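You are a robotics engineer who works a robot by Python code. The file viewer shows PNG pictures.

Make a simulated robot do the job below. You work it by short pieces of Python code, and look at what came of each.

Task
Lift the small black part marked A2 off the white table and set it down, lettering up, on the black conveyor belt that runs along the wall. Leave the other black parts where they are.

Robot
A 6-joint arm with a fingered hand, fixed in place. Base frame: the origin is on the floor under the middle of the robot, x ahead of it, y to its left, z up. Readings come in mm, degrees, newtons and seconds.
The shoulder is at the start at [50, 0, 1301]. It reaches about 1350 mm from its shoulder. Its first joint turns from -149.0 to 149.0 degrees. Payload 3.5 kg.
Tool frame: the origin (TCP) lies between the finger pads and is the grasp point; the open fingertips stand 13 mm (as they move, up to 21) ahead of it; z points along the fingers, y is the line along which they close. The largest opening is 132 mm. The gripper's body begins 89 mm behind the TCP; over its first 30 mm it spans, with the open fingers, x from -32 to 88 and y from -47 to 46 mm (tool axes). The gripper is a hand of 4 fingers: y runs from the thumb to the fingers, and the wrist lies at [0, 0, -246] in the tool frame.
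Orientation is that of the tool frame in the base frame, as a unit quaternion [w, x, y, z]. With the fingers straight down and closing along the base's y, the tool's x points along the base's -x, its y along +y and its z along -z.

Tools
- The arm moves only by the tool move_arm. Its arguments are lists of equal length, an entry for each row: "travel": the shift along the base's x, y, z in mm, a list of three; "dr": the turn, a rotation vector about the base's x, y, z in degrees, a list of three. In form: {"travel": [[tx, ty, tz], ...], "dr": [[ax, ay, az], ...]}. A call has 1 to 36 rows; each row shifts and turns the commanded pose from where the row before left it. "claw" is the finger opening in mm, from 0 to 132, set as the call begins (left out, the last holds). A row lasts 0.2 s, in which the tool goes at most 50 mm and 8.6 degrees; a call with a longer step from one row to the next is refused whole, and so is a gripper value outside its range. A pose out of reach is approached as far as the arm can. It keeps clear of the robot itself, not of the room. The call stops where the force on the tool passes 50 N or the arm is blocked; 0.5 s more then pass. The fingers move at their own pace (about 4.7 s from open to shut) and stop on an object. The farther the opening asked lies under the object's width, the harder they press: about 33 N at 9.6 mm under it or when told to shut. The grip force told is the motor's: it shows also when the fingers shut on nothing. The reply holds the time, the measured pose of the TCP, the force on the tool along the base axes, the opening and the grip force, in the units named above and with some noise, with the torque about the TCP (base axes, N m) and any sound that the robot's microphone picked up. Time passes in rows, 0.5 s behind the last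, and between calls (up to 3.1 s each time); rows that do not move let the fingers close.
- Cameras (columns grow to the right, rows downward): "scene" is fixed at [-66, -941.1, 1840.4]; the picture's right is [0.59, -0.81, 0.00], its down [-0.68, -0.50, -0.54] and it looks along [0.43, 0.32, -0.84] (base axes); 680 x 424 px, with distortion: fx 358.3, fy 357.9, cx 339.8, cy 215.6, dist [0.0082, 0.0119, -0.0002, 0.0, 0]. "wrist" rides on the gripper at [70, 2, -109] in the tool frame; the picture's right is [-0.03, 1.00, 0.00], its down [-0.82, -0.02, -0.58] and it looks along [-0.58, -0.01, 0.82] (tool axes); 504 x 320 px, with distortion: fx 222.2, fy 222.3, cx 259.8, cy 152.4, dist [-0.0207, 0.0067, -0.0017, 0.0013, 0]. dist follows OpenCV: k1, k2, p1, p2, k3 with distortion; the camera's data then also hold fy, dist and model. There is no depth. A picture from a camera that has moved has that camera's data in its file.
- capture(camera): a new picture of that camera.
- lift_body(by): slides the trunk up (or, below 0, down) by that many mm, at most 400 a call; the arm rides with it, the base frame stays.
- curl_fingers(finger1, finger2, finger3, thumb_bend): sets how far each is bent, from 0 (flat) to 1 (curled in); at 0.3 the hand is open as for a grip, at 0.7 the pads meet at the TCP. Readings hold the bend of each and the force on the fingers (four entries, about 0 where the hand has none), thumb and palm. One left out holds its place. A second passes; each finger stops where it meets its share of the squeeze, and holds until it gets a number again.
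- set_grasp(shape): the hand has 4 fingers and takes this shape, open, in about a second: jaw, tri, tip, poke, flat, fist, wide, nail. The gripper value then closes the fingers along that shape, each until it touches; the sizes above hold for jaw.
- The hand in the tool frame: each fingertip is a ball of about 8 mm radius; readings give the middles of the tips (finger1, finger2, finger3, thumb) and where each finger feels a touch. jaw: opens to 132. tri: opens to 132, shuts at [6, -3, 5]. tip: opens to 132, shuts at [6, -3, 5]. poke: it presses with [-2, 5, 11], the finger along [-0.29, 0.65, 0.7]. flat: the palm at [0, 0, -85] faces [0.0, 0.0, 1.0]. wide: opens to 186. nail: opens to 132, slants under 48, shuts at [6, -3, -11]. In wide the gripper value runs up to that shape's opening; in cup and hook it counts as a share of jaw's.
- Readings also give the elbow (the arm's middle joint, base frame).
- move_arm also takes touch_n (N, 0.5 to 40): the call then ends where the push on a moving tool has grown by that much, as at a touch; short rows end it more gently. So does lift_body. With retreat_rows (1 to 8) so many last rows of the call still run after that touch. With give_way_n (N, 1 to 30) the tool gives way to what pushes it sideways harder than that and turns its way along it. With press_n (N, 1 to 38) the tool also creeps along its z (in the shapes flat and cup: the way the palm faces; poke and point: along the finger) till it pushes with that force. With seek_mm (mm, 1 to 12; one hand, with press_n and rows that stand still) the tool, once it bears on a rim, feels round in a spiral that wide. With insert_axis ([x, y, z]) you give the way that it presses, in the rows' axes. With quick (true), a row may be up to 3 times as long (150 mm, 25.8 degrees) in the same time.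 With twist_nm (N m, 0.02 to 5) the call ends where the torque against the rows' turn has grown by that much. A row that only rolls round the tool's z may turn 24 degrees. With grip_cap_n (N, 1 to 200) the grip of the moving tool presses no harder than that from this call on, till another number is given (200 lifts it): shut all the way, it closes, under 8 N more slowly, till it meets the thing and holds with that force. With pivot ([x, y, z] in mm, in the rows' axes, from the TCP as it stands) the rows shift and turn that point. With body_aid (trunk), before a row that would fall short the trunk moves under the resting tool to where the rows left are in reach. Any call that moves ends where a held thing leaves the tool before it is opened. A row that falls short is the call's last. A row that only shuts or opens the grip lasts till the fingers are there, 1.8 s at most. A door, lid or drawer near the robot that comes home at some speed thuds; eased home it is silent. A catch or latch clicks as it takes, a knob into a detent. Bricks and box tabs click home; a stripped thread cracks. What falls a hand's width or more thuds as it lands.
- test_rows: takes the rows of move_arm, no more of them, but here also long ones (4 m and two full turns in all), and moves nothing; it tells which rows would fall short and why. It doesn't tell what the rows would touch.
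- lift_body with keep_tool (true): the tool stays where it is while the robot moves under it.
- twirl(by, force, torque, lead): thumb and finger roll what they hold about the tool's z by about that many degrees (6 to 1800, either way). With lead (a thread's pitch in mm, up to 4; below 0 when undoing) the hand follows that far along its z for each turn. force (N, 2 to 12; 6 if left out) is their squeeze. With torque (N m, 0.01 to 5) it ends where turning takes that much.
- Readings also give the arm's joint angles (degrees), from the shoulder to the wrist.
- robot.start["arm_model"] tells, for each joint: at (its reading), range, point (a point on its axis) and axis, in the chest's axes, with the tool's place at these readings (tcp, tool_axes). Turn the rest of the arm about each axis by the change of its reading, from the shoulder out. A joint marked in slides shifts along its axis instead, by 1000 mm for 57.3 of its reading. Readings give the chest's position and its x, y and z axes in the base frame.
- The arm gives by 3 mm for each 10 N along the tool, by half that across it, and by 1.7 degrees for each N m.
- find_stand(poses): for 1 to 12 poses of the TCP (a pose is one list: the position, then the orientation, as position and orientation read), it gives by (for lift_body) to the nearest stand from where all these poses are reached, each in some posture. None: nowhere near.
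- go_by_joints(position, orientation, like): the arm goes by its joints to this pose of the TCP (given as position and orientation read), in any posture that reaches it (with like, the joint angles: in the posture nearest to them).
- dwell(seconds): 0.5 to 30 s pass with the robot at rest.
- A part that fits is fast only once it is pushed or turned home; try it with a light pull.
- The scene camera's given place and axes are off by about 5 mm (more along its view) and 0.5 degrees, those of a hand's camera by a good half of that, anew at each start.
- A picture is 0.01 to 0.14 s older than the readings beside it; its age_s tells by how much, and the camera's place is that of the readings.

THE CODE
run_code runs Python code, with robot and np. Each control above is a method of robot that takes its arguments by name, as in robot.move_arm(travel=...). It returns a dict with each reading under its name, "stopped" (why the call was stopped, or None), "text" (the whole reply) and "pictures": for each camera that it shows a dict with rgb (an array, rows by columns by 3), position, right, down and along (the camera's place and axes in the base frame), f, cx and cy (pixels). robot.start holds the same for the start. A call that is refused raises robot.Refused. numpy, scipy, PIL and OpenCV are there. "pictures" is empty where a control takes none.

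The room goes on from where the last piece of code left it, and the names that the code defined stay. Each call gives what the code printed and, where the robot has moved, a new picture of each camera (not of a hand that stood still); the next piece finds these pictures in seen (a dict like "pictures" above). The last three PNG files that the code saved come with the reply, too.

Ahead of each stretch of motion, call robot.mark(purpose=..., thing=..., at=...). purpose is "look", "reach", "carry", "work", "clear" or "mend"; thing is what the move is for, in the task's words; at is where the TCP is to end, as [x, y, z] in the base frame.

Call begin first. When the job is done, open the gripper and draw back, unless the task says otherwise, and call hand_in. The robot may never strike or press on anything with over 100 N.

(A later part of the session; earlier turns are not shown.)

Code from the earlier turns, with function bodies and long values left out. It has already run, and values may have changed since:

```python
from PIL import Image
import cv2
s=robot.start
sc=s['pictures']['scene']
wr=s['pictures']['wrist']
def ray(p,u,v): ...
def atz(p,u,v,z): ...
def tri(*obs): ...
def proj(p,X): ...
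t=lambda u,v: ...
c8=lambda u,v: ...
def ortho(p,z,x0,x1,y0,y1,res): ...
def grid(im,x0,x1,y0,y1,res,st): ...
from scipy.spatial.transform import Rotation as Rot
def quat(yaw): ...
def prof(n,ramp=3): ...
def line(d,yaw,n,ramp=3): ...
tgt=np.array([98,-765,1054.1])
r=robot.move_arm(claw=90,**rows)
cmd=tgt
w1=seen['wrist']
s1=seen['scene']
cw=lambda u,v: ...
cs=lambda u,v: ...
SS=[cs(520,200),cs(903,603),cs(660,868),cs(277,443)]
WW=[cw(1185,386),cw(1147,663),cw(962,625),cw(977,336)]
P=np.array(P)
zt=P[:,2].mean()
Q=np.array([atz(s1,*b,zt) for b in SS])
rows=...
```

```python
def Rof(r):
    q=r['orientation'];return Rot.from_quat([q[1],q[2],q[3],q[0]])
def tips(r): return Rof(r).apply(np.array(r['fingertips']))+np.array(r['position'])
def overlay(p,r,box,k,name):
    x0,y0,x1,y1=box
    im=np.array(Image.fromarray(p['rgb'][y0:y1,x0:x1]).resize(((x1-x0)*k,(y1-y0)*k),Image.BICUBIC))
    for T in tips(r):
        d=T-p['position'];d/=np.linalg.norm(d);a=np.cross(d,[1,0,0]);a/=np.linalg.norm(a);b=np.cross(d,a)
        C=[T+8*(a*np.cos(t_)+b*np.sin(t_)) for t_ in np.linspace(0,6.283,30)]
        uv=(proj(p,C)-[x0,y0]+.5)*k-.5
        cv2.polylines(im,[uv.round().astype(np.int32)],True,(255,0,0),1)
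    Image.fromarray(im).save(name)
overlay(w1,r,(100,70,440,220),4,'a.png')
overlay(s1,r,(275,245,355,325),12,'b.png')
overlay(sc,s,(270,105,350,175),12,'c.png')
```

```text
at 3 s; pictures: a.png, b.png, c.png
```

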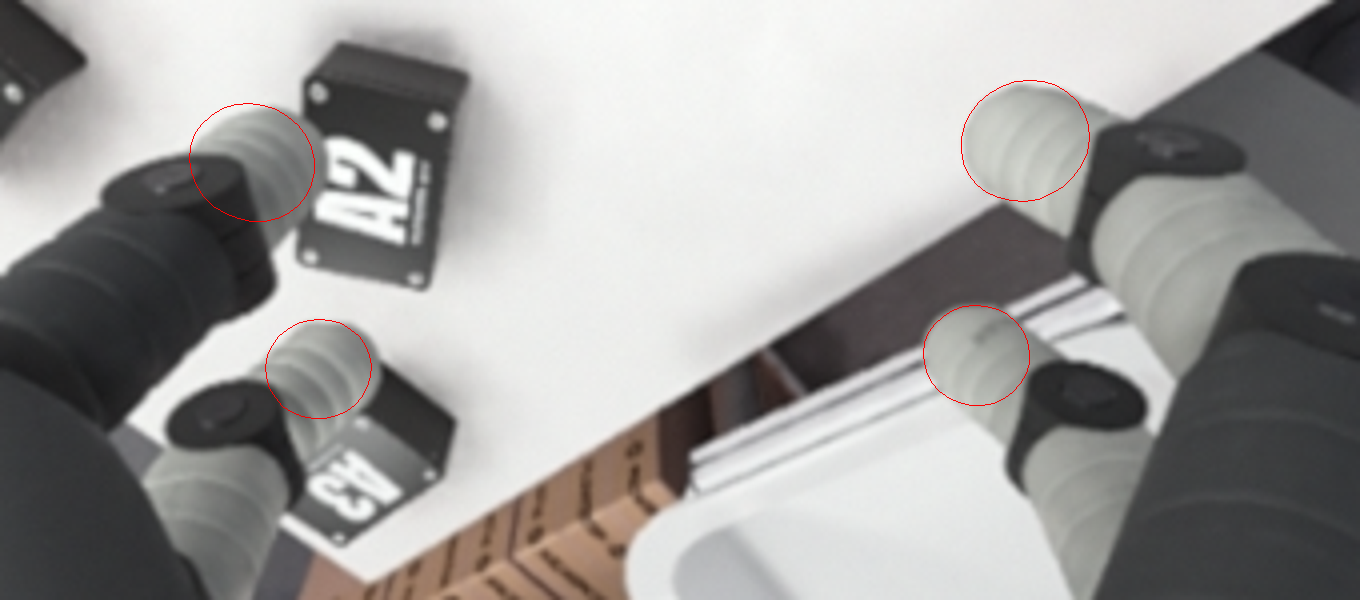

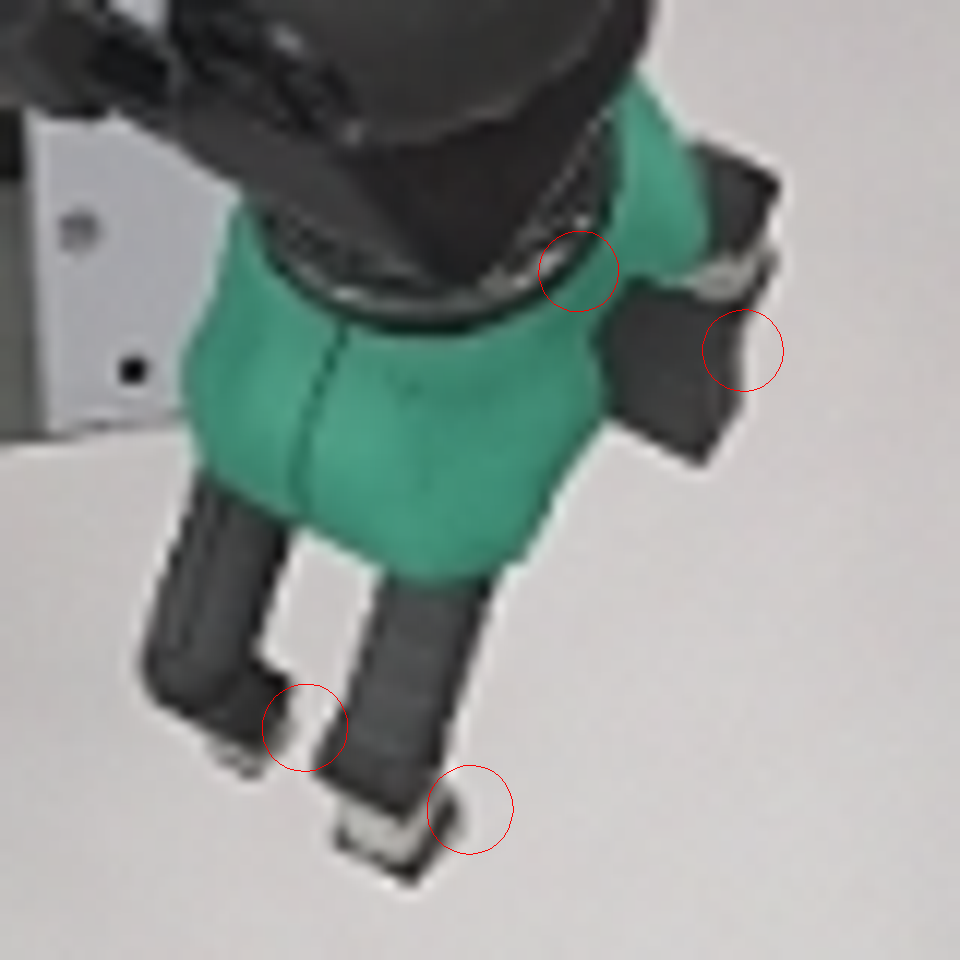

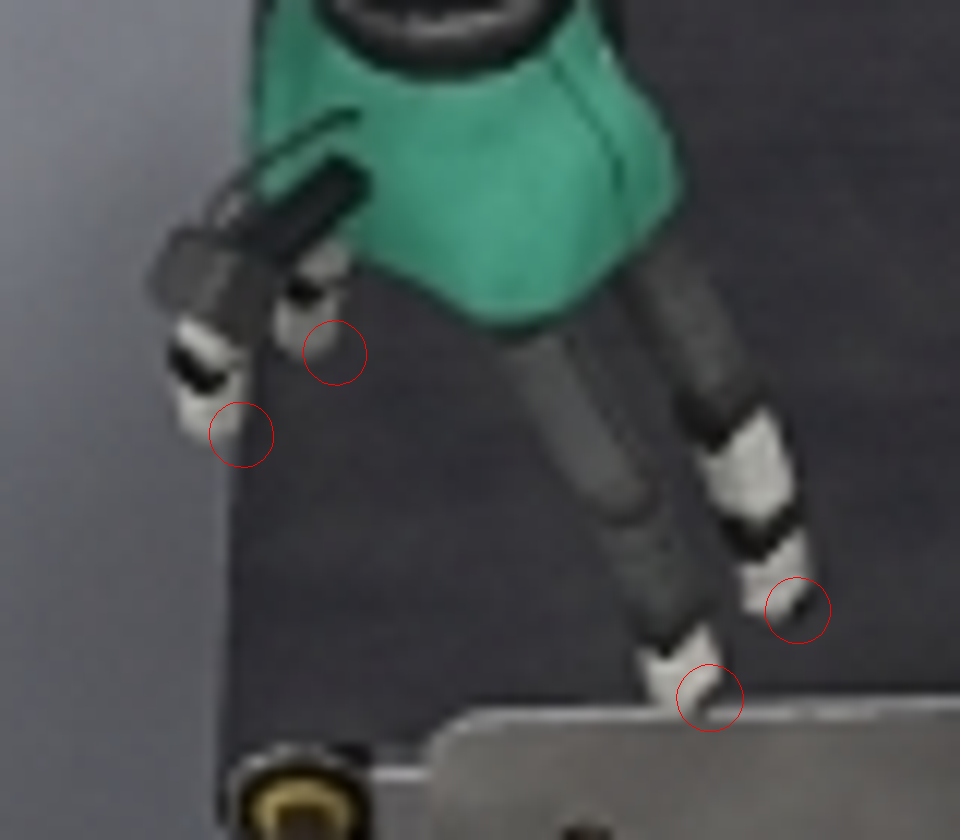

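```python
def yawof(r):
    y=Rof(r).apply([0,1,0]);return np.degrees(np.arctan2(y[1],y[0]))-90
def fit_dz(rows,c=np.arange(-4,4.1,.5)):
    ok=[]
    for dz in c:
        rows['travel'][0][2]=float(dz)
        if robot.test_rows(**rows)['text'].startswith('every'): ok.append(float(dz))
    return ok
d=np.array([54,-818,0])-np.array([149,-723,0])
rows=line(d,-98.3-yawof(r),7,2)
ok=fit_dz(rows);print(ok)
if ok:
    rows['travel'][0][2]=ok[len(ok)//2]
    robot.mark(purpose='reach',thing='small black part marked A2',at=[54,-818,844])
    r=robot.move_arm(**rows);print(r['text'])
```

```text
[1.5, 2.0, 2.5, 3.0]
time: 4.0
position: [145.6, -726.9, 1053.8]
orientation: [0.0, 0.659, 0.752, -0.002]
ft_force: [-0.7, -1.0, 0.6]
wrist_torque: [0.03, -0.01, -0.02]
gripper_width: 87.4
finger_force: 0.1
shape: jaw
bend: [0.43, 0.43, 0.43, 0.44]
finger forces: [0.0, 0.1, 0.1, 0.0, 0.0, 0.0]
fingertips: [[18.7, 52.0, 4.4], [-18.1, 52.9, 5.4], [-17.4, -52.2, 4.2], [18.0, -53.2, 4.8]]
joint angles: [82.5, 0.0, 8.0, 6.4, -0.1, -89.8, -90.0]
elbow: [130.5, -627.7, 1300.7]
out of reach, approached as far as the arm can: row 1 (row 1: the arm can't take that pose from this posture; short by 6.0 mm and 1.0 degrees)
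joints allow a turn about the tool's z of: [260.0, -80.0]
trunk travel left (down, up): [-966.0, 4.0]
chest position: [0.3, -0.5, 1300.6]
chest axes: [[1.0, 0.0, 0.0], [0.0, 1.0, -0.0001], [0.0, 0.0001, 1.0]]
at 4 s; pictures: scene, wrist
```

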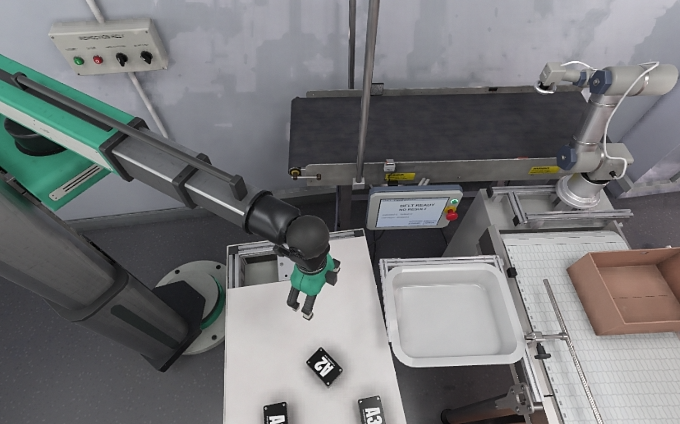

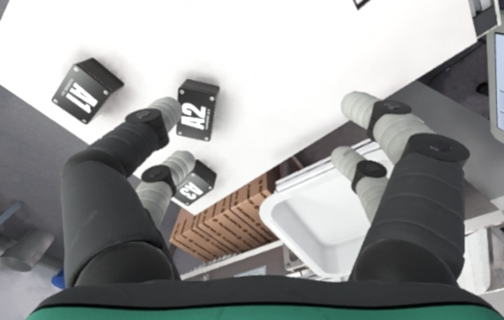

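```python
print(robot.test_rows(travel=[[0,0,0]],dr=[[0,0,0]]))
for dz in (-40,-20,-10,-5,-4,-3,-2,-1,-.5,0,.5,1,2,3,4,5,10):
    print(dz,robot.test_rows(travel=[[0,0,dz]],dr=[[0,0,0]])['text'].replace('\n',' | ').replace('fingertips at the last pose, as now bent (base frame)','')[:330])
d=np.array([54,-818,0])-np.array([145.6,-726.9,0])
for n in (1,3,4,5,7):
    rows=line(d,-98.3-yawof(r),n,2)
    print(n,fit_dz(rows))
for z in (1054,1050,1000,900,844):
    print(z,robot.find_stand(poses=[[54,-818,z]+quat(-98.3)])['text'])
```

```text
{'stopped': None, 'text': 'every row is in reach\nfingertips at the last pose, as now bent (base frame): [[195.0, -701.0, 1046.0], [199.0, -737.0, 1046.0], [94.0, -750.0, 1046.0], [90.0, -715.0, 1046.0]]', 'every row is in reach': '', 'fingertips at the last pose, as now bent (base frame)': [[195.0, -701.0, 1046.0], [199.0, -737.0, 1046.0], [94.0, -750.0, 1046.0], [90.0, -715.0, 1046.0]], 'pictures': {}}
-40 would fall short: row 1 (row 1: the arm can't take that pose from this posture; short by 40.0 mm and 0.0 degrees; no clear posture reaches the last pose from here; with body_aid the robot looks for a place from which the rows are in reach) | : [[195.0, -701.0, 1006.0], [199.0, -737.0, 1006.0], [94.0, -750.0, 1006.0], [90.0, -715
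-20 would fall short: row 1 (row 1: the arm can't take that pose from this posture; short by 20.0 mm and 0.0 degrees; no clear posture reaches the last pose from here; with body_aid the robot looks for a place from which the rows are in reach) | : [[195.0, -701.0, 1026.0], [199.0, -737.0, 1026.0], [94.0, -750.0, 1026.0], [90.0, -715
-10 would fall short: row 1 (row 1: the arm can't take that pose from this posture; short by 11.0 mm and 0.0 degrees; no clear posture reaches the last pose from here; with body_aid the robot looks for a place from which the rows are in reach) | : [[195.0, -701.0, 1036.0], [199.0, -737.0, 1036.0], [94.0, -750.0, 1036.0], [90.0, -715
-5 would fall short: row 1 (row 1: the arm can't take that pose from this posture; short by 6.0 mm and 0.0 degrees; no clear posture reaches the last pose from here; with body_aid the robot looks for a place from which the rows are in reach) | : [[195.0, -701.0, 1041.0], [199.0, -737.0, 1041.0], [94.0, -750.0, 1041.0], [90.0, -715.
-4 would fall short: row 1 (row 1: the arm can't take that pose from this posture; short by 5.0 mm and 0.0 degrees; no clear posture reaches the last pose from here; with body_aid the robot looks for a place from which the rows are in reach) | : [[195.0, -701.0, 1042.0], [199.0, -737.0, 1042.0], [94.0, -750.0, 1042.0], [90.0, -715.
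-3 would fall short: row 1 (row 1: the arm can't take that pose from this posture; short by 4.0 mm and 0.0 degrees; no clear posture reaches the last pose from here; with body_aid the robot looks for a place from which the rows are in reach) | : [[195.0, -701.0, 1043.0], [199.0, -737.0, 1043.0], [94.0, -750.0, 1043.0], [90.0, -715.
-2 every row is in reach | : [[195.0, -701.0, 1044.0], [199.0, -737.0, 1044.0], [94.0, -750.0, 1044.0], [90.0, -715.0, 1044.0]]
-1 every row is in reach | : [[195.0, -701.0, 1045.0], [199.0, -737.0, 1045.0], [94.0, -750.0, 1045.0], [90.0, -715.0, 1045.0]]
-0.5 every row is in reach | : [[195.0, -701.0, 1046.0], [199.0, -737.0, 1046.0], [94.0, -750.0, 1046.0], [90.0, -715.0, 1046.0]]
0 every row is in reach | : [[195.0, -701.0, 1046.0], [199.0, -737.0, 1046.0], [94.0, -750.0, 1046.0], [90.0, -715.0, 1046.0]]
0.5 every row is in reach | : [[195.0, -701.0, 1047.0], [199.0, -737.0, 1047.0], [94.0, -750.0, 1047.0], [90.0, -715.0, 1047.0]]
1 every row is in reach | : [[195.0, -701.0, 1047.0], [199.0, -737.0, 1047.0], [94.0, -750.0, 1047.0], [90.0, -715.0, 1047.0]]
2 every row is in reach | : [[195.0, -701.0, 1048.0], [199.0, -737.0, 1048.0], [94.0, -750.0, 1048.0], [90.0, -715.0, 1048.0]]
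3 every row is in reach | : [[195.0, -701.0, 1049.0], [199.0, -737.0, 1049.0], [94.0, -750.0, 1049.0], [90.0, -715.0, 1049.0]]
4 would fall short: row 1 (row 1: the arm can't take that pose from this posture; short by 3.0 mm and 0.0 degrees; another posture of the arm reaches the last pose; with body_aid the robot looks for a place from which the rows are in reach) | : [[195.0, -701.0, 1050.0], [199.0, -737.0, 1050.0], [94.0, -750.0, 1050.0], [90.0, -715.
5 would fall short: row 1 (row 1: the arm can't take that pose from this posture; short by 4.0 mm and 0.0 degrees; no clear posture reaches the last pose from here; with body_aid the robot looks for a place from which the rows are in reach) | : [[195.0, -701.0, 1051.0], [199.0, -737.0, 1051.0], [94.0, -750.0, 1051.0], [90.0, -715.
10 would fall short: row 1 (row 1: the arm can't take that pose from this posture; short by 9.0 mm and 0.0 degrees; no clear posture reaches the last pose from here; with body_aid the robot looks for a place from which the rows are in reach) | : [[195.0, -701.0, 1056.0], [199.0, -737.0, 1056.0], [94.0, -750.0, 1056.0], [90.0, -715.
1 [0.0, 0.5, 1.0, 1.5, 2.0, 2.5, 3.0, 3.5, 4.0]
3 [0.5, 1.0, 1.5, 2.0, 2.5]
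4 [0.5, 1.0, 1.5, 2.0, 2.5]
5 [1.5, 2.0, 2.5, 3.0]
7 [1.5, 2.0, 2.5, 3.0]
1054 by: 0.0
1050 by: None
1000 by: None
900 by: None
844 by: None
at 4 s; pictures: scene, wrist
```

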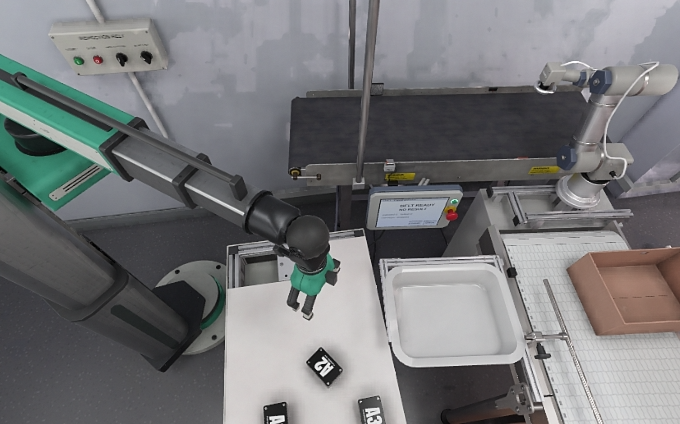

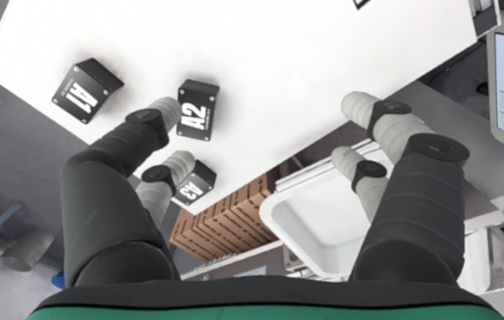

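```python
robot.mark(purpose='reach',thing='small black part marked A2',at=[54,-818,844])
try:
    r=robot.go_by_joints(position=[54,-818,1054],orientation=quat(-98.3),like=[89.7,0,10.3,8.7,0,-90,-81.4]);print(r['text'])
except robot.Refused as e: print('refused',e)
```

```text
time: 5.1
position: [54.8, -818.8, 1054.7]
orientation: [0.002, 0.757, 0.653, 0.001]
ft_force: [0.2, 0.9, -0.9]
wrist_torque: [0.01, -0.02, -0.01]
gripper_width: 87.4
finger_force: 0.1
shape: jaw
bend: [0.43, 0.43, 0.43, 0.44]
finger forces: [0.1, 0.1, 0.0, 0.0, 0.0, 0.1]
fingertips: [[18.7, 52.0, 4.4], [-18.1, 52.9, 5.4], [-17.4, -52.2, 4.2], [18.0, -53.2, 4.8]]
joint angles: [89.8, 0.0, 10.5, 8.9, 0.3, -90.1, -81.4]
elbow: [50.0, -721.9, 1301.7]
trunk travel left (down, up): [-966.0, 4.0]
chest position: [0.4, -0.5, 1300.6]
chest axes: [[1.0, -0.0001, -0.0001], [0.0001, 1.0, -0.0001], [0.0001, 0.0001, 1.0]]
at 5 s; pictures: scene, wrist
```

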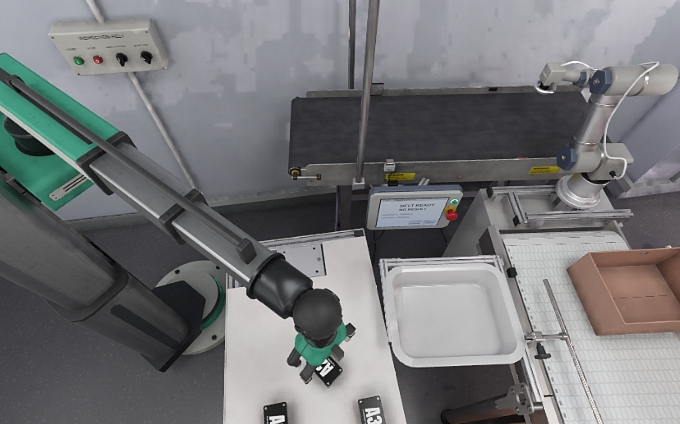

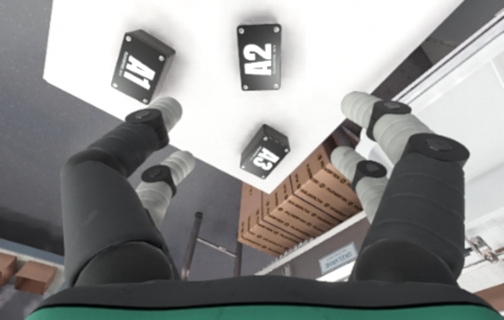

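```python
w2=seen['wrist'];s2=seen['scene']
def blob(p,u,v,rad=2.6):
    g=p['rgb'].astype(float).mean(2)
    for _ in range(6):
        ys,xs=np.mgrid[int(v)-5:int(v)+6,int(u)-5:int(u)+6];m=((xs-u)**2+(ys-v)**2)<=rad**2
        a=g[ys,xs];w=np.clip(a-np.percentile(a[m],40),0,None)*m
        u,v=(w*xs).sum()/w.sum(),(w*ys).sum()/w.sum()
    return u,v
W2=[blob(w2,*a) for a in [(276,29.5),(276,86),(245,87),(242,31)]];W1=[blob(w1,*a) for a in WW]
print(np.round(W2,1),np.round(W1,1),np.round(WW,1))
P=[]
for a,b in zip(W1,W2):
    X,e=tri((w1,*a),(w2,*b));print(X,e);P.append(X)
P=np.array(P);print(P.mean(0),[np.degrees(np.arctan2(*(P[(i+1)%4]-P[i])[1::-1])).round(1) for i in range(4)])
Image.fromarray(w2['rgb'][10:200,100:320]).resize((1320,1140),Image.BICUBIC).save('crop.png')
```

```text
[[276.8  29.3]
 [276.1  85.1]
 [245.4  86.9]
 [241.4  30.9]] [[209.  100. ]
 [203.  140.3]
 [177.  134.1]
 [179.1  92.6]] [[208.9  99.7]
 [203.4 139.3]
 [177.  133.9]
 [179.1  92.6]]
[  83.  -785.5  860.7] [0.1, 0.1]
[  73.5 -850.4  867.7] [0.2, 0.2]
[  31.6 -847.7  861.4] [0.1, 0.1]
[  40.6 -780.1  858.9] [0.1, 0.1]
[  57.175 -815.925  862.175] [np.float64(-98.3), np.float64(176.3), np.float64(82.4), np.float64(-7.3)]
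at 5 s; pictures: crop.png
```

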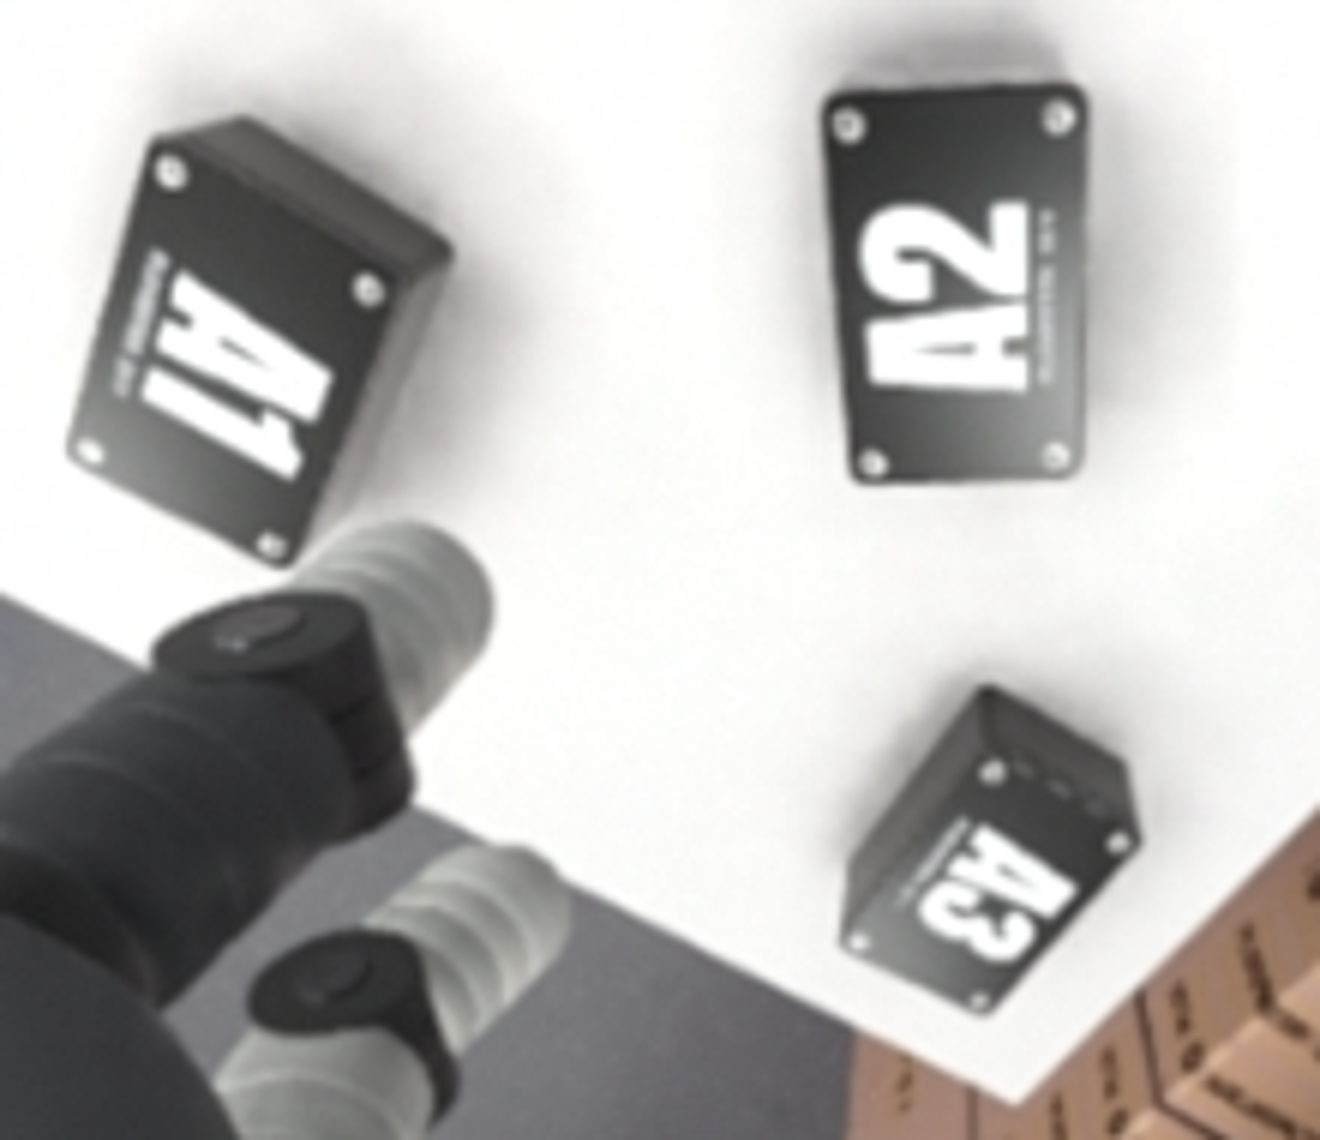

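```python
robot.mark(purpose='reach',thing='small black part marked A2',at=[55,-818,845])
r=robot.lift_body(by=-210);print(r['text'])
```

```text
time: 7.8
position: [54.7, -818.3, 843.7]
orientation: [0.001, 0.756, 0.654, 0.001]
ft_force: [-0.6, 0.5, -0.4]
wrist_torque: [0.01, 0.01, 0.0]
gripper_width: 87.5
finger_force: 0.0
shape: jaw
bend: [0.43, 0.43, 0.43, 0.44]
finger forces: [0.0, 0.1, 0.0, 0.1, 0.0, 0.0]
fingertips: [[18.7, 52.0, 4.4], [-18.1, 52.9, 5.4], [-17.4, -52.2, 4.2], [18.0, -53.2, 4.8]]
joint angles: [89.8, 0.0, 10.4, 8.9, 0.2, -90.0, -81.4]
elbow: [55.7, -719.5, 1090.0]
trunk travel left (down, up): [-756.0, 214.0]
chest position: [0.1, 0.3, 1089.4]
chest axes: [[1.0, 0.0, 0.0], [0.0, 1.0, 0.0], [0.0, 0.0, 1.0]]
at 8 s; pictures: scene, wrist
```

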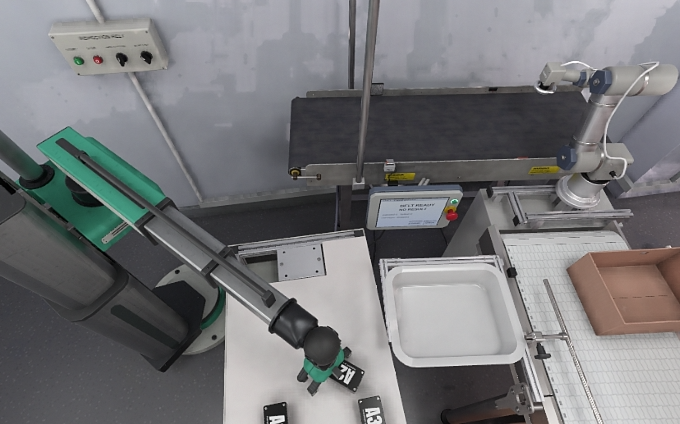

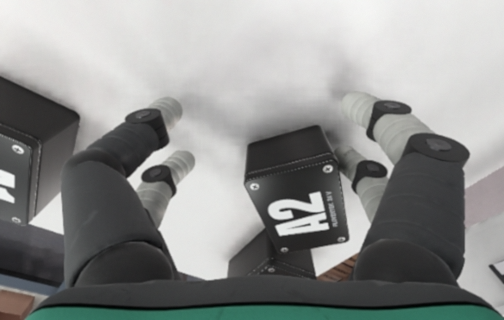

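```python
w3=seen['wrist'];s3=seen['scene']
w4=robot.capture(camera='wrist')['pictures']['wrist'];s4=robot.capture(camera='scene')['pictures']['scene']
g=[(327.5,168),(341,239),(284,250),(254.5,186)]
W3=[blob(w3,*a,rad=4.5) for a in g];W4=[blob(w4,*a,rad=4.5) for a in g]
print(np.round(W3,1),np.round(W4,1))
for z in (855,860,865):
    Q=np.array([atz(w4,*b,z) for b in W4]);print(z,Q.round(1).tolist(),Q.mean(0).round(1),[float(np.degrees(np.arctan2(*(Q[(i+1)%4]-Q[i])[1::-1])).round(1)) for i in range(4)],[float(np.linalg.norm(Q[i]-Q[(i+1)%4]).round(1)) for i in range(4)])
print(tips(r).round(1))
Image.fromarray(w4['rgb']).resize((1512,960),Image.BICUBIC).save('a.png')
Image.fromarray(s4['rgb'][320:424,240:410]).resize((1360,832),Image.BICUBIC).save('b.png')
B=(-200,200,-1080,-700,.5)
Image.fromarray(np.hstack([grid(ortho(w2,860,*B),*B,50),grid(ortho(w4,860,*B),*B,50)])).save('c.png')
```

```text
[[328.9 167.9]
 [345.  246.2]
 [283.8 249. ]
 [253.  185.8]] [[328.9 167.9]
 [345.  246.2]
 [283.8 249. ]
 [252.9 185.8]]
855 [[91.0, -834.9, 855.0], [104.1, -917.2, 855.0], [56.8, -912.3, 855.0], [45.7, -841.0, 855.0]] [  74.4 -876.4  855. ] [-80.9, 174.2, 98.8, 7.7] [83.3, 47.6, 72.1, 45.6]
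860 [[89.6, -830.5, 860.0], [102.2, -908.6, 860.0], [57.2, -904.0, 860.0], [46.7, -836.3, 860.0]] [  73.9 -869.9  860. ] [-80.9, 174.2, 98.8, 7.7] [79.1, 45.1, 68.5, 43.3]
865 [[88.3, -826.1, 865.0], [100.2, -900.0, 865.0], [57.7, -895.7, 865.0], [47.7, -831.7, 865.0]] [  73.5 -863.4  865. ] [-80.9, 174.2, 98.8, 7.7] [74.8, 42.7, 64.8, 41.0]
[[ 1.089e+02 -8.073e+02  8.395e+02]
 [ 1.045e+02 -8.438e+02  8.384e+02]
 [ 6.000e-01 -8.280e+02  8.393e+02]
 [ 4.700e+00 -7.928e+02  8.388e+02]]
at 8 s; pictures: a.png, b.png, c.png
```

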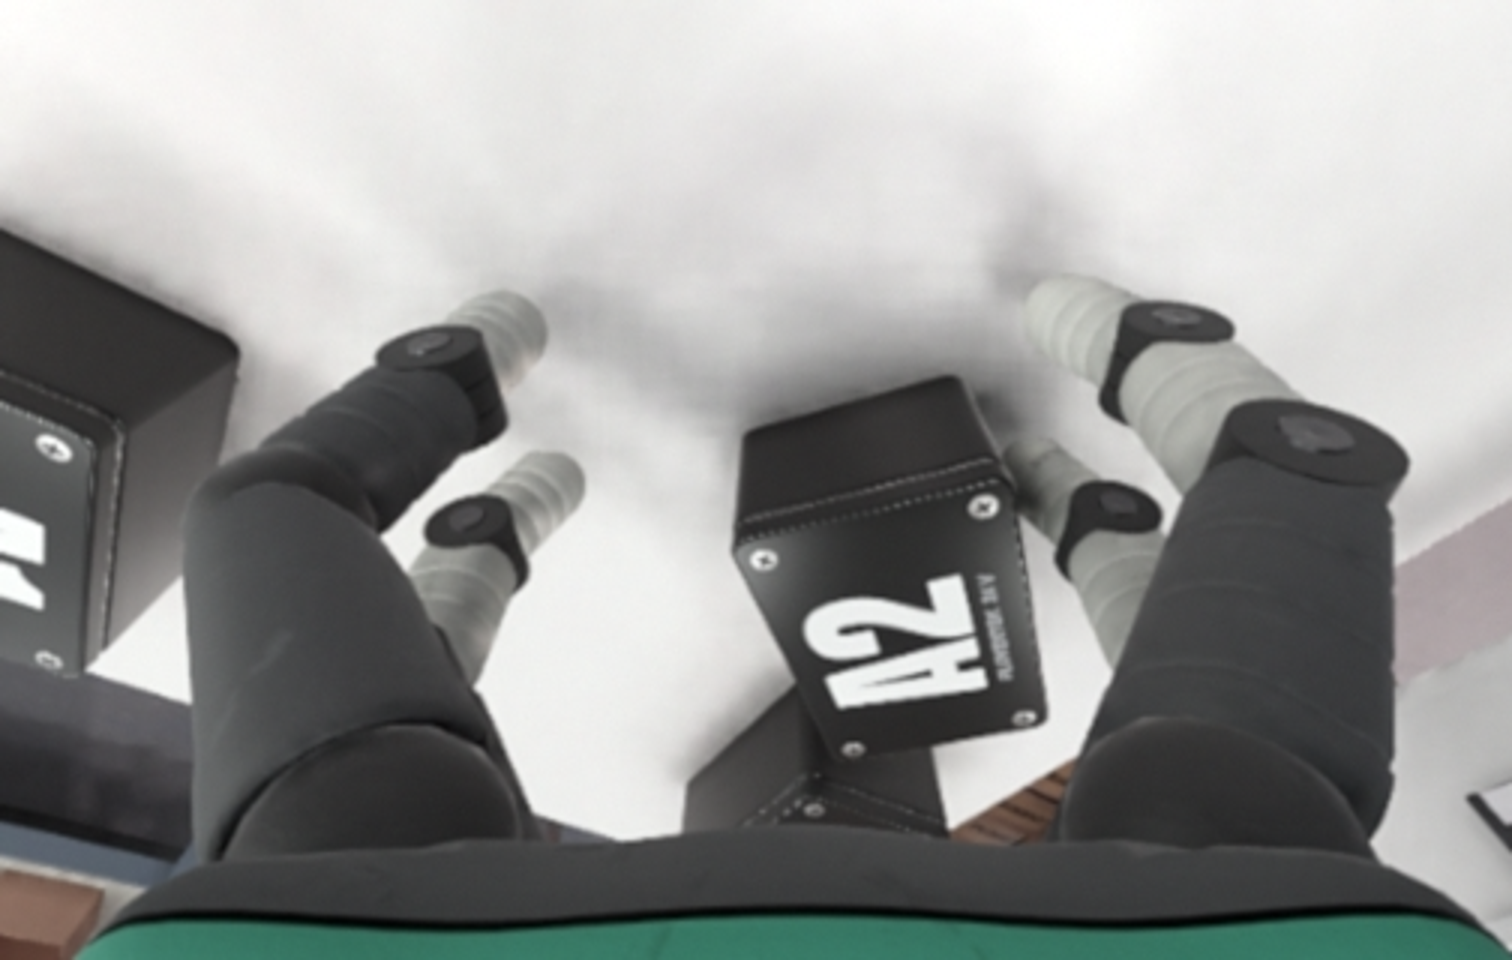

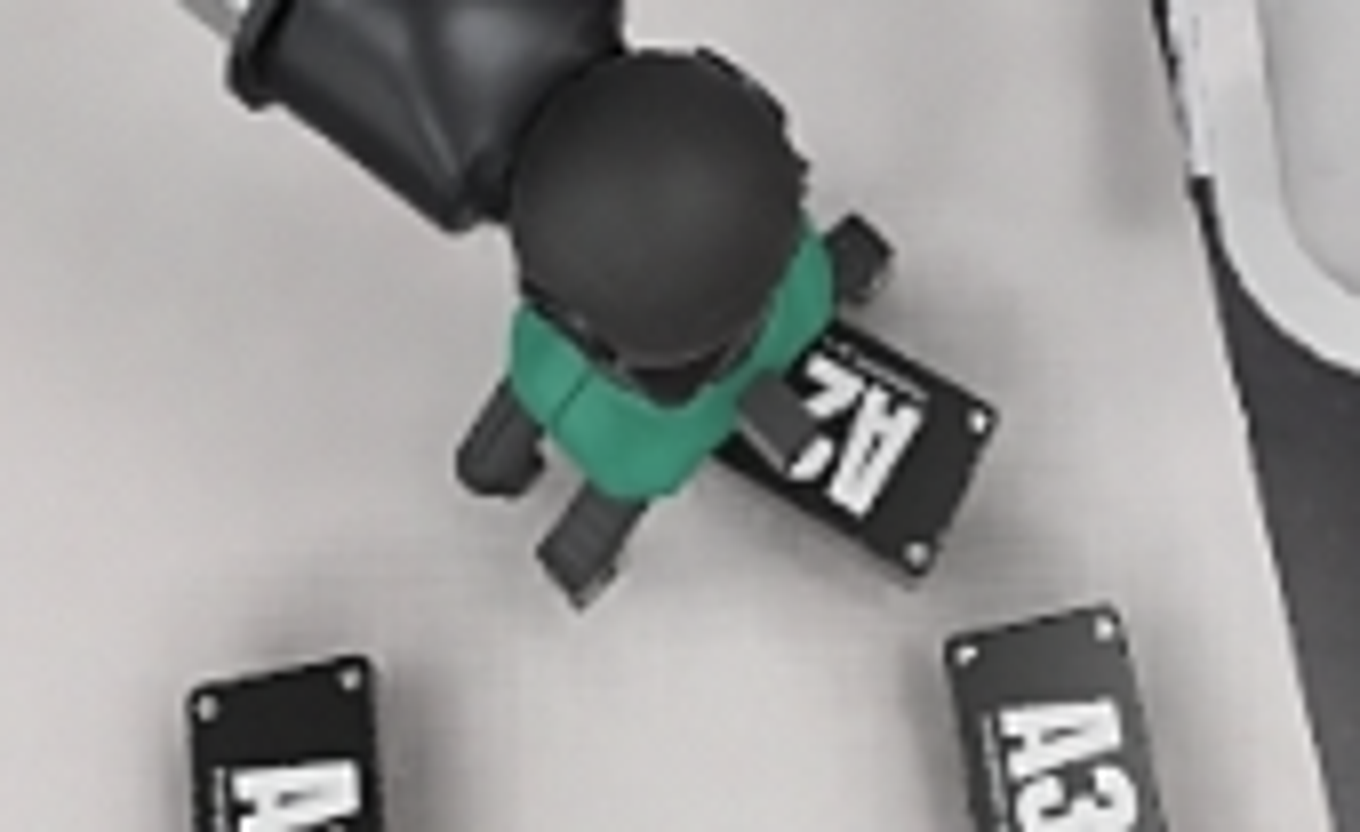

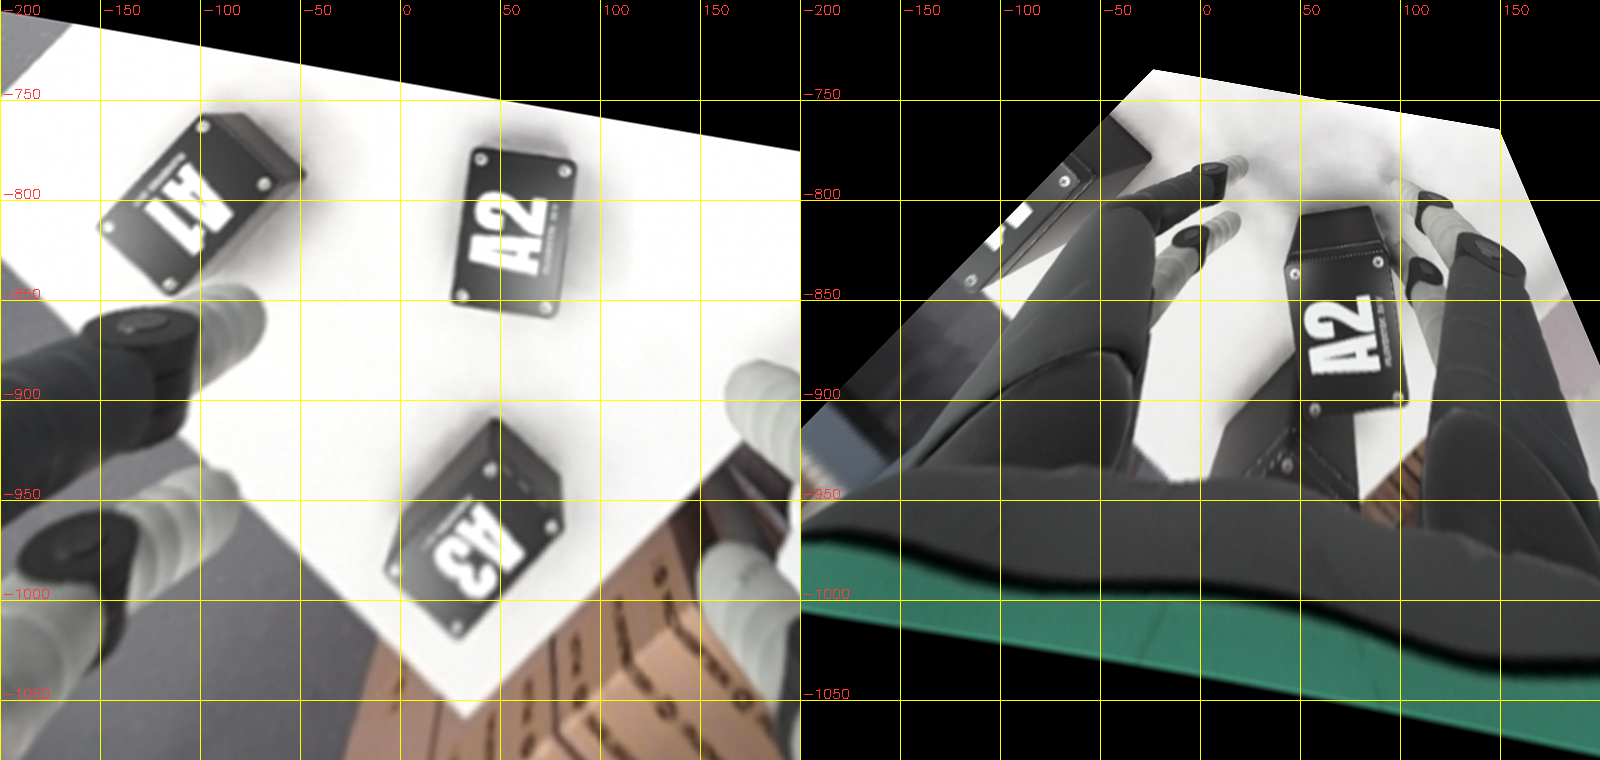

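```python
W4=[t(983,507),t(1024,717),t(853,749),t(763,559)]
Q=np.array([atz(w4,*b,860) for b in W4]);print(Q.round(1).tolist(),Q.mean(0).round(1),[float(np.degrees(np.arctan2(*(Q[(i+1)%4]-Q[i])[1::-1])).round(1)) for i in range(4)],[float(np.linalg.norm(Q[i]-Q[(i+1)%4]).round(1)) for i in range(4)])
for top,bot in [((733,548),(744,434)),((1012,480),(960,374))]:
    T=atz(w4,*t(*top),860);o,d=ray(w4,*t(*bot));k=(T-o)[:2]@d[:2]/(d[:2]@d[:2]);print(T.round(1),(o+k*d).round(1))
print(robot.test_rows(travel=[[0,0,0]],dr=[[0,0,0]])['text'])
C=Q.mean(0);d=np.array([C[0]-54.7,C[1]+818.3,0])
for n in (3,4,5):
    rows=line(d,16.6,n,2);print(n,fit_dz(rows,np.arange(-6,6.1,.5)))
```

```text
[[88.8, -830.9, 860.0], [98.8, -898.4, 860.0], [57.3, -904.5, 860.0], [47.3, -836.6, 860.0]] [  73.1 -867.6  860. ] [-81.5, -171.6, 98.4, 7.8] [68.2, 42.0, 68.6, 41.9]
[  42.2 -832.8  860. ] [  42.8 -832.9  820.6]
[  93.8 -825.6  860. ] [  93.6 -825.7  820.5]
every row is in reach
fingertips at the last pose, as now bent (base frame): [[109.0, -808.0, 839.0], [104.0, -843.0, 839.0], [-1.0, -828.0, 839.0], [4.0, -793.0, 839.0]]
3 [-2.0, -1.5, -1.0, -0.5, 0.0, 0.5, 1.0, 1.5]
4 [-2.0, -1.5, -1.0, -0.5, 0.0, 0.5, 1.0, 1.5, 2.0]
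5 [-1.5, -1.0, -0.5, 0.0, 0.5, 1.0, 1.5, 2.0]
at 8 s; pictures: scene, wrist
```

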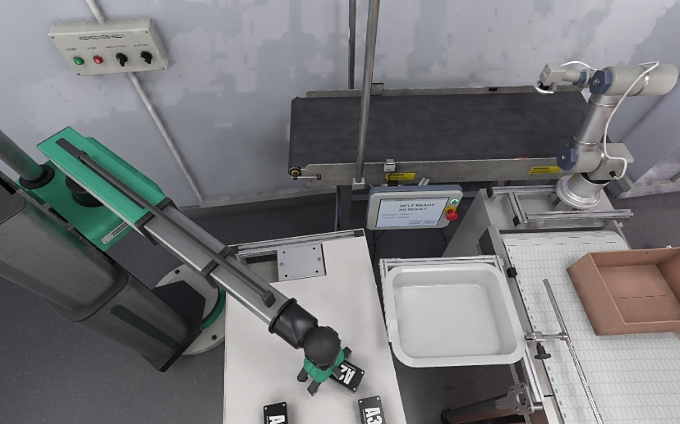

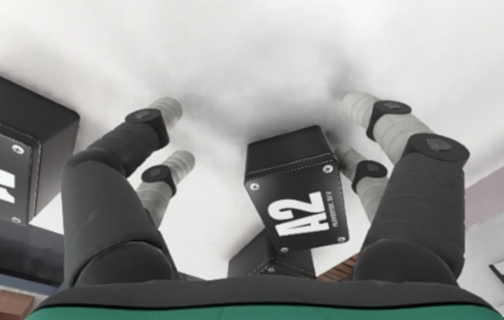

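```python
robot.mark(purpose='reach',thing='small black part marked A2',at=[73,-868,844])
r=robot.move_arm(**line(d,16.6,4,2));print(r['text'])
```

```text
time: 9.1
position: [73.0, -867.1, 844.2]
orientation: [-0.001, 0.654, 0.757, 0.003]
ft_force: [-0.6, 0.0, -0.1]
wrist_torque: [0.0, 0.01, 0.01]
gripper_width: 87.4
finger_force: 0.1
shape: jaw
bend: [0.43, 0.43, 0.43, 0.44]
finger forces: [0.0, 0.0, 0.0, 0.1, 0.0, 0.0]
fingertips: [[18.7, 52.0, 4.4], [-18.1, 52.9, 5.4], [-17.4, -52.2, 4.2], [18.0, -53.2, 4.8]]
joint angles: [88.5, 0.0, 11.9, 10.4, 0.1, -90.3, -96.9]
elbow: [68.7, -770.8, 1088.7]
joints allow a turn about the tool's z of: [270.0, -70.0]
trunk travel left (down, up): [-756.0, 214.0]
chest position: [-0.4, -0.3, 1090.2]
chest axes: [[1.0, 0.0, 0.0001], [0.0, 1.0, 0.0], [-0.0001, 0.0, 1.0]]
at 9 s; pictures: scene, wrist
```

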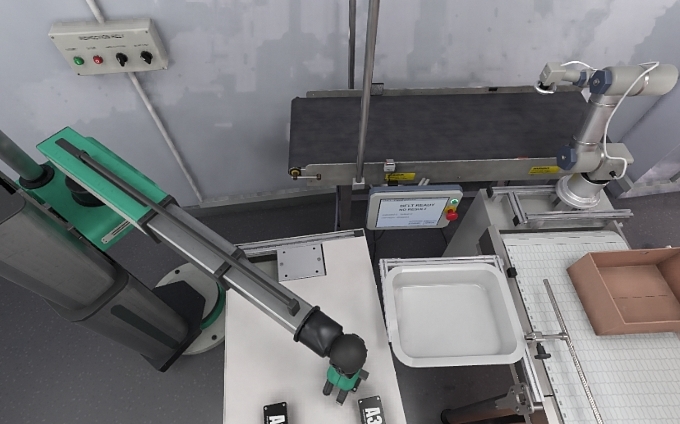

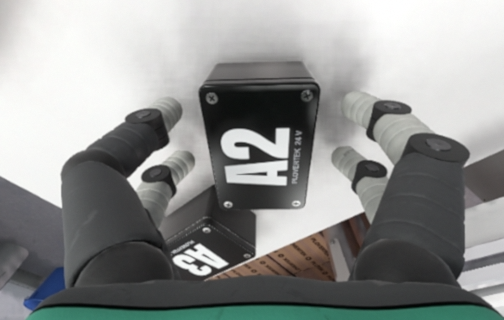

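```python
robot.mark(purpose='reach',thing='small black part marked A2',at=[73,-868,844])
r=robot.move_arm(travel=[[0,0,0]],dr=[[0,0,0]],claw=40,grip_cap_n=20);print(r['text'])
```

```text
time: 10.5
position: [73.1, -867.1, 844.1]
orientation: [0.0, 0.654, 0.756, 0.003]
ft_force: [1.0, -0.5, -0.2]
mean force: [-0.03, -0.01, 0.08]
wrist_torque: [-0.01, 0.0, 0.0]
gripper_width: 50.9
finger_force: 20.1
shape: jaw
bend: [0.57, 0.56, 0.55, 0.53]
finger forces: [16.2, 16.6, 18.1, 0.0, 14.8, 0.1]
fingertips: [[19.0, 31.4, 5.2], [-17.9, 31.3, 4.6], [-18.0, -33.9, 4.9], [17.8, -34.1, 5.3]]
touch: [[17.7, 25.7, 5.3], [-19.1, 25.2, 4.5], [-18.4, -29.3, 5.0], [18.0, -29.5, 5.4]]
joint angles: [88.5, 0.0, 11.9, 10.4, 0.1, -90.2, -96.8]
elbow: [71.4, -765.6, 1088.0]
joints allow a turn about the tool's z of: [270.0, -70.0]
trunk travel left (down, up): [-756.0, 214.0]
chest position: [-0.3, -0.4, 1090.1]
chest axes: [[1.0, 0.0, 0.0], [0.0, 1.0, 0.0001], [0.0, -0.0001, 1.0]]
at 11 s; pictures: scene, wrist
```

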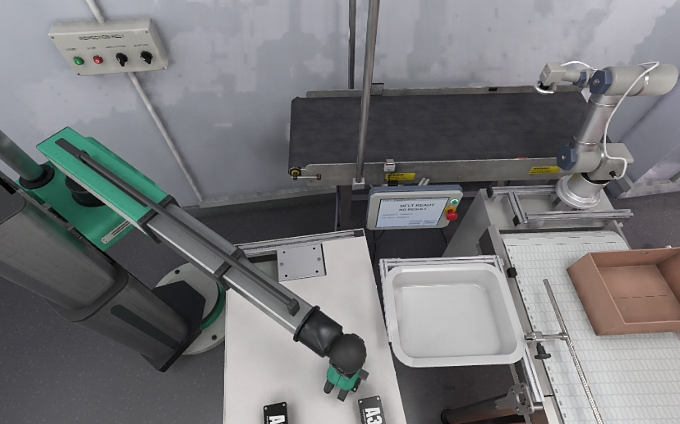

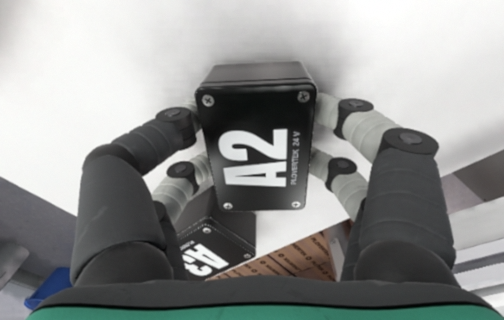

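```python
tc=lambda u,v:(t(u,v)[0]+2.5,t(u,v)[1]+2.2)
for n,a,b in [('table corner',(1090,686),(338,143)),('white corner',(1094,711),(268,94)),('roller',(884,517),(965,172)),('railtop',(932,493),(872,272)),('polebase',(1077,542),(580,398)),('panel',(1118,580),(458,208))]:
    print(n,tri((sc,*tc(*a)),(wr,*t(*b))))
robot.mark(purpose='carry',thing='small black part marked A2',at=[73,-867,1014])
r=robot.lift_body(by=170);print(r['text'])
```

```text
table corner (array([ 471.4, -657.2,  806.3]), [2.5, 2.5])
white corner (array([ 447.7, -679.6,  809. ]), [3.9, 3.9])
roller (array([ 477.7, -364.5,  881.8]), [2.2, 2.2])
railtop (array([ 507.2, -407.7,  923.1]), [3.3, 3.3])
polebase (array([ 595. , -549.7,  853.2]), [0.4, 0.4])
panel (array([ 531. , -607.8,  858. ]), [40.7, 40.7])
time: 13.0
position: [73.2, -867.1, 1015.0]
orientation: [0.0, 0.654, 0.756, 0.002]
ft_force: [0.0, -0.3, -1.3]
wrist_torque: [0.01, 0.01, 0.01]
gripper_width: 50.9
finger_force: 19.8
shape: jaw
bend: [0.57, 0.56, 0.55, 0.53]
finger forces: [16.3, 16.7, 17.9, 0.0, 14.7, 0.0]
fingertips: [[19.0, 31.4, 5.2], [-17.9, 31.3, 4.6], [-18.0, -33.9, 4.9], [17.8, -34.1, 5.3]]
touch: [[18.3, 26.5, 4.9], [-19.1, 25.5, 5.9], [-18.0, -28.9, 4.9], [18.6, -28.6, 4.7]]
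joint angles: [88.5, 0.0, 11.9, 10.4, 0.1, -90.2, -96.8]
elbow: [71.4, -768.3, 1259.6]
trunk travel left (down, up): [-926.0, 44.0]
chest position: [0.5, 0.0, 1260.9]
chest axes: [[1.0, 0.0, 0.0], [0.0, 1.0, 0.0001], [0.0, -0.0001, 1.0]]
at 13 s; pictures: scene, wrist
```

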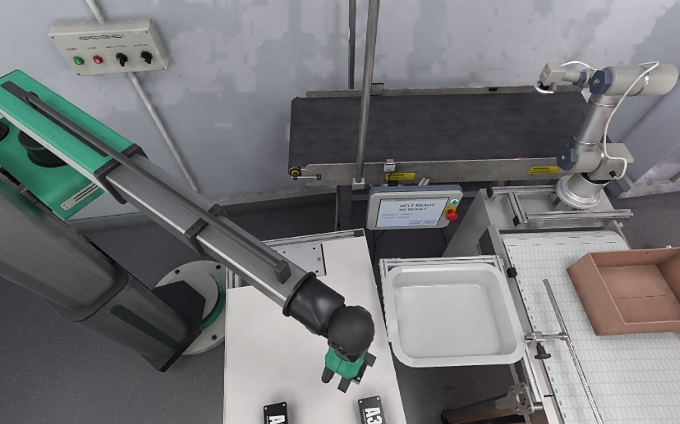

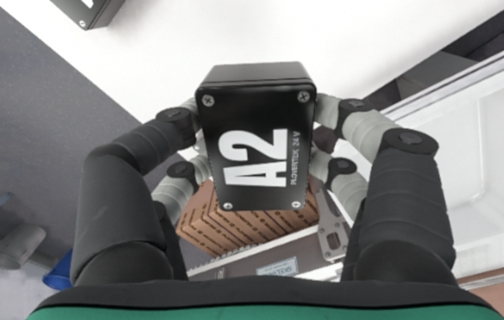

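```python
s5=seen['scene']
a=sc['rgb'][102:150,385:520].astype('f4').mean(2);b=s5['rgb'][102:150,385:520].astype('f4').mean(2)
hp=lambda x:cv2.GaussianBlur(x,(0,0),1.2)-cv2.GaussianBlur(x,(0,0),6)
print('belt texture corr',np.corrcoef(hp(a).ravel(),hp(b).ravel())[0,1])
E=[atz(sc,*tc(*a),905) for a in [(868,503),(878,300),(1740,275)]];print(np.round(E))
ax=(E[2]-E[1]);ax/=np.linalg.norm(ax);print(ax,np.degrees(np.arctan2(ax[1],ax[0])))
G=(E[0]+E[1])/2+130*ax;print('goal',G)
p0=np.array([73.1,-867.1]);p3=G[:2];p1=np.array([230,-640.]);p2=np.array([430,-370.])
u=np.linspace(0,1,500)[:,None];Cv=(1-u)**3*p0+3*u*(1-u)**2*p1+3*u*u*(1-u)*p2+u**3*p3
L=np.r_[0,np.cumsum(np.linalg.norm(np.diff(Cv,axis=0),axis=1))]
print('len',L[-1],'pole dist',np.linalg.norm(Cv-[590,-547],axis=1).min(),'min r',np.linalg.norm(Cv-[50,0],axis=1).min())
n=26;w=prof(n,3);S=np.r_[0,np.cumsum(w)]*L[-1]
pts=np.stack([np.interp(S,L,Cv[:,0]),np.interp(S,L,Cv[:,1]),0*S],1)
rows=dict(travel=np.diff(pts,axis=0).tolist(),dr=[[0,0,float(30*a)] for a in w])
print(fit_dz(rows,np.arange(-5,5.1,.5)))
im=np.array(Image.fromarray(s5['rgb']).resize((1360,848),Image.BICUBIC))
for z,c in ((991,(255,0,0)),(1310,(0,0,255))):
    for q in proj(s5,pts+[0,0,z]): cv2.circle(im,tuple(int(x) for x in (q-[2.5,2.2])*2),3,c,-1)
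cv2.circle(im,tuple(int(x) for x in (proj(s5,G)[0]-[2.5,2.2])*2),6,(0,255,0),2)
Image.fromarray(im).save('a.png')
```

```text
belt texture corr 0.979890217090954
[[  468.  -349.   905.]
 [  735.  -140.   905.]
 [ 1432. -1021.   905.]]
[ 0.62064364 -0.78409277  0.        ] -51.63684802996727
goal [ 682.0023922  -346.87361117  905.        ]
len 825.6181305742484 pole dist 165.7244323732885 min r 591.6681816383776
[-1.0]
at 13 s; pictures: scene, wrist, a.png
```

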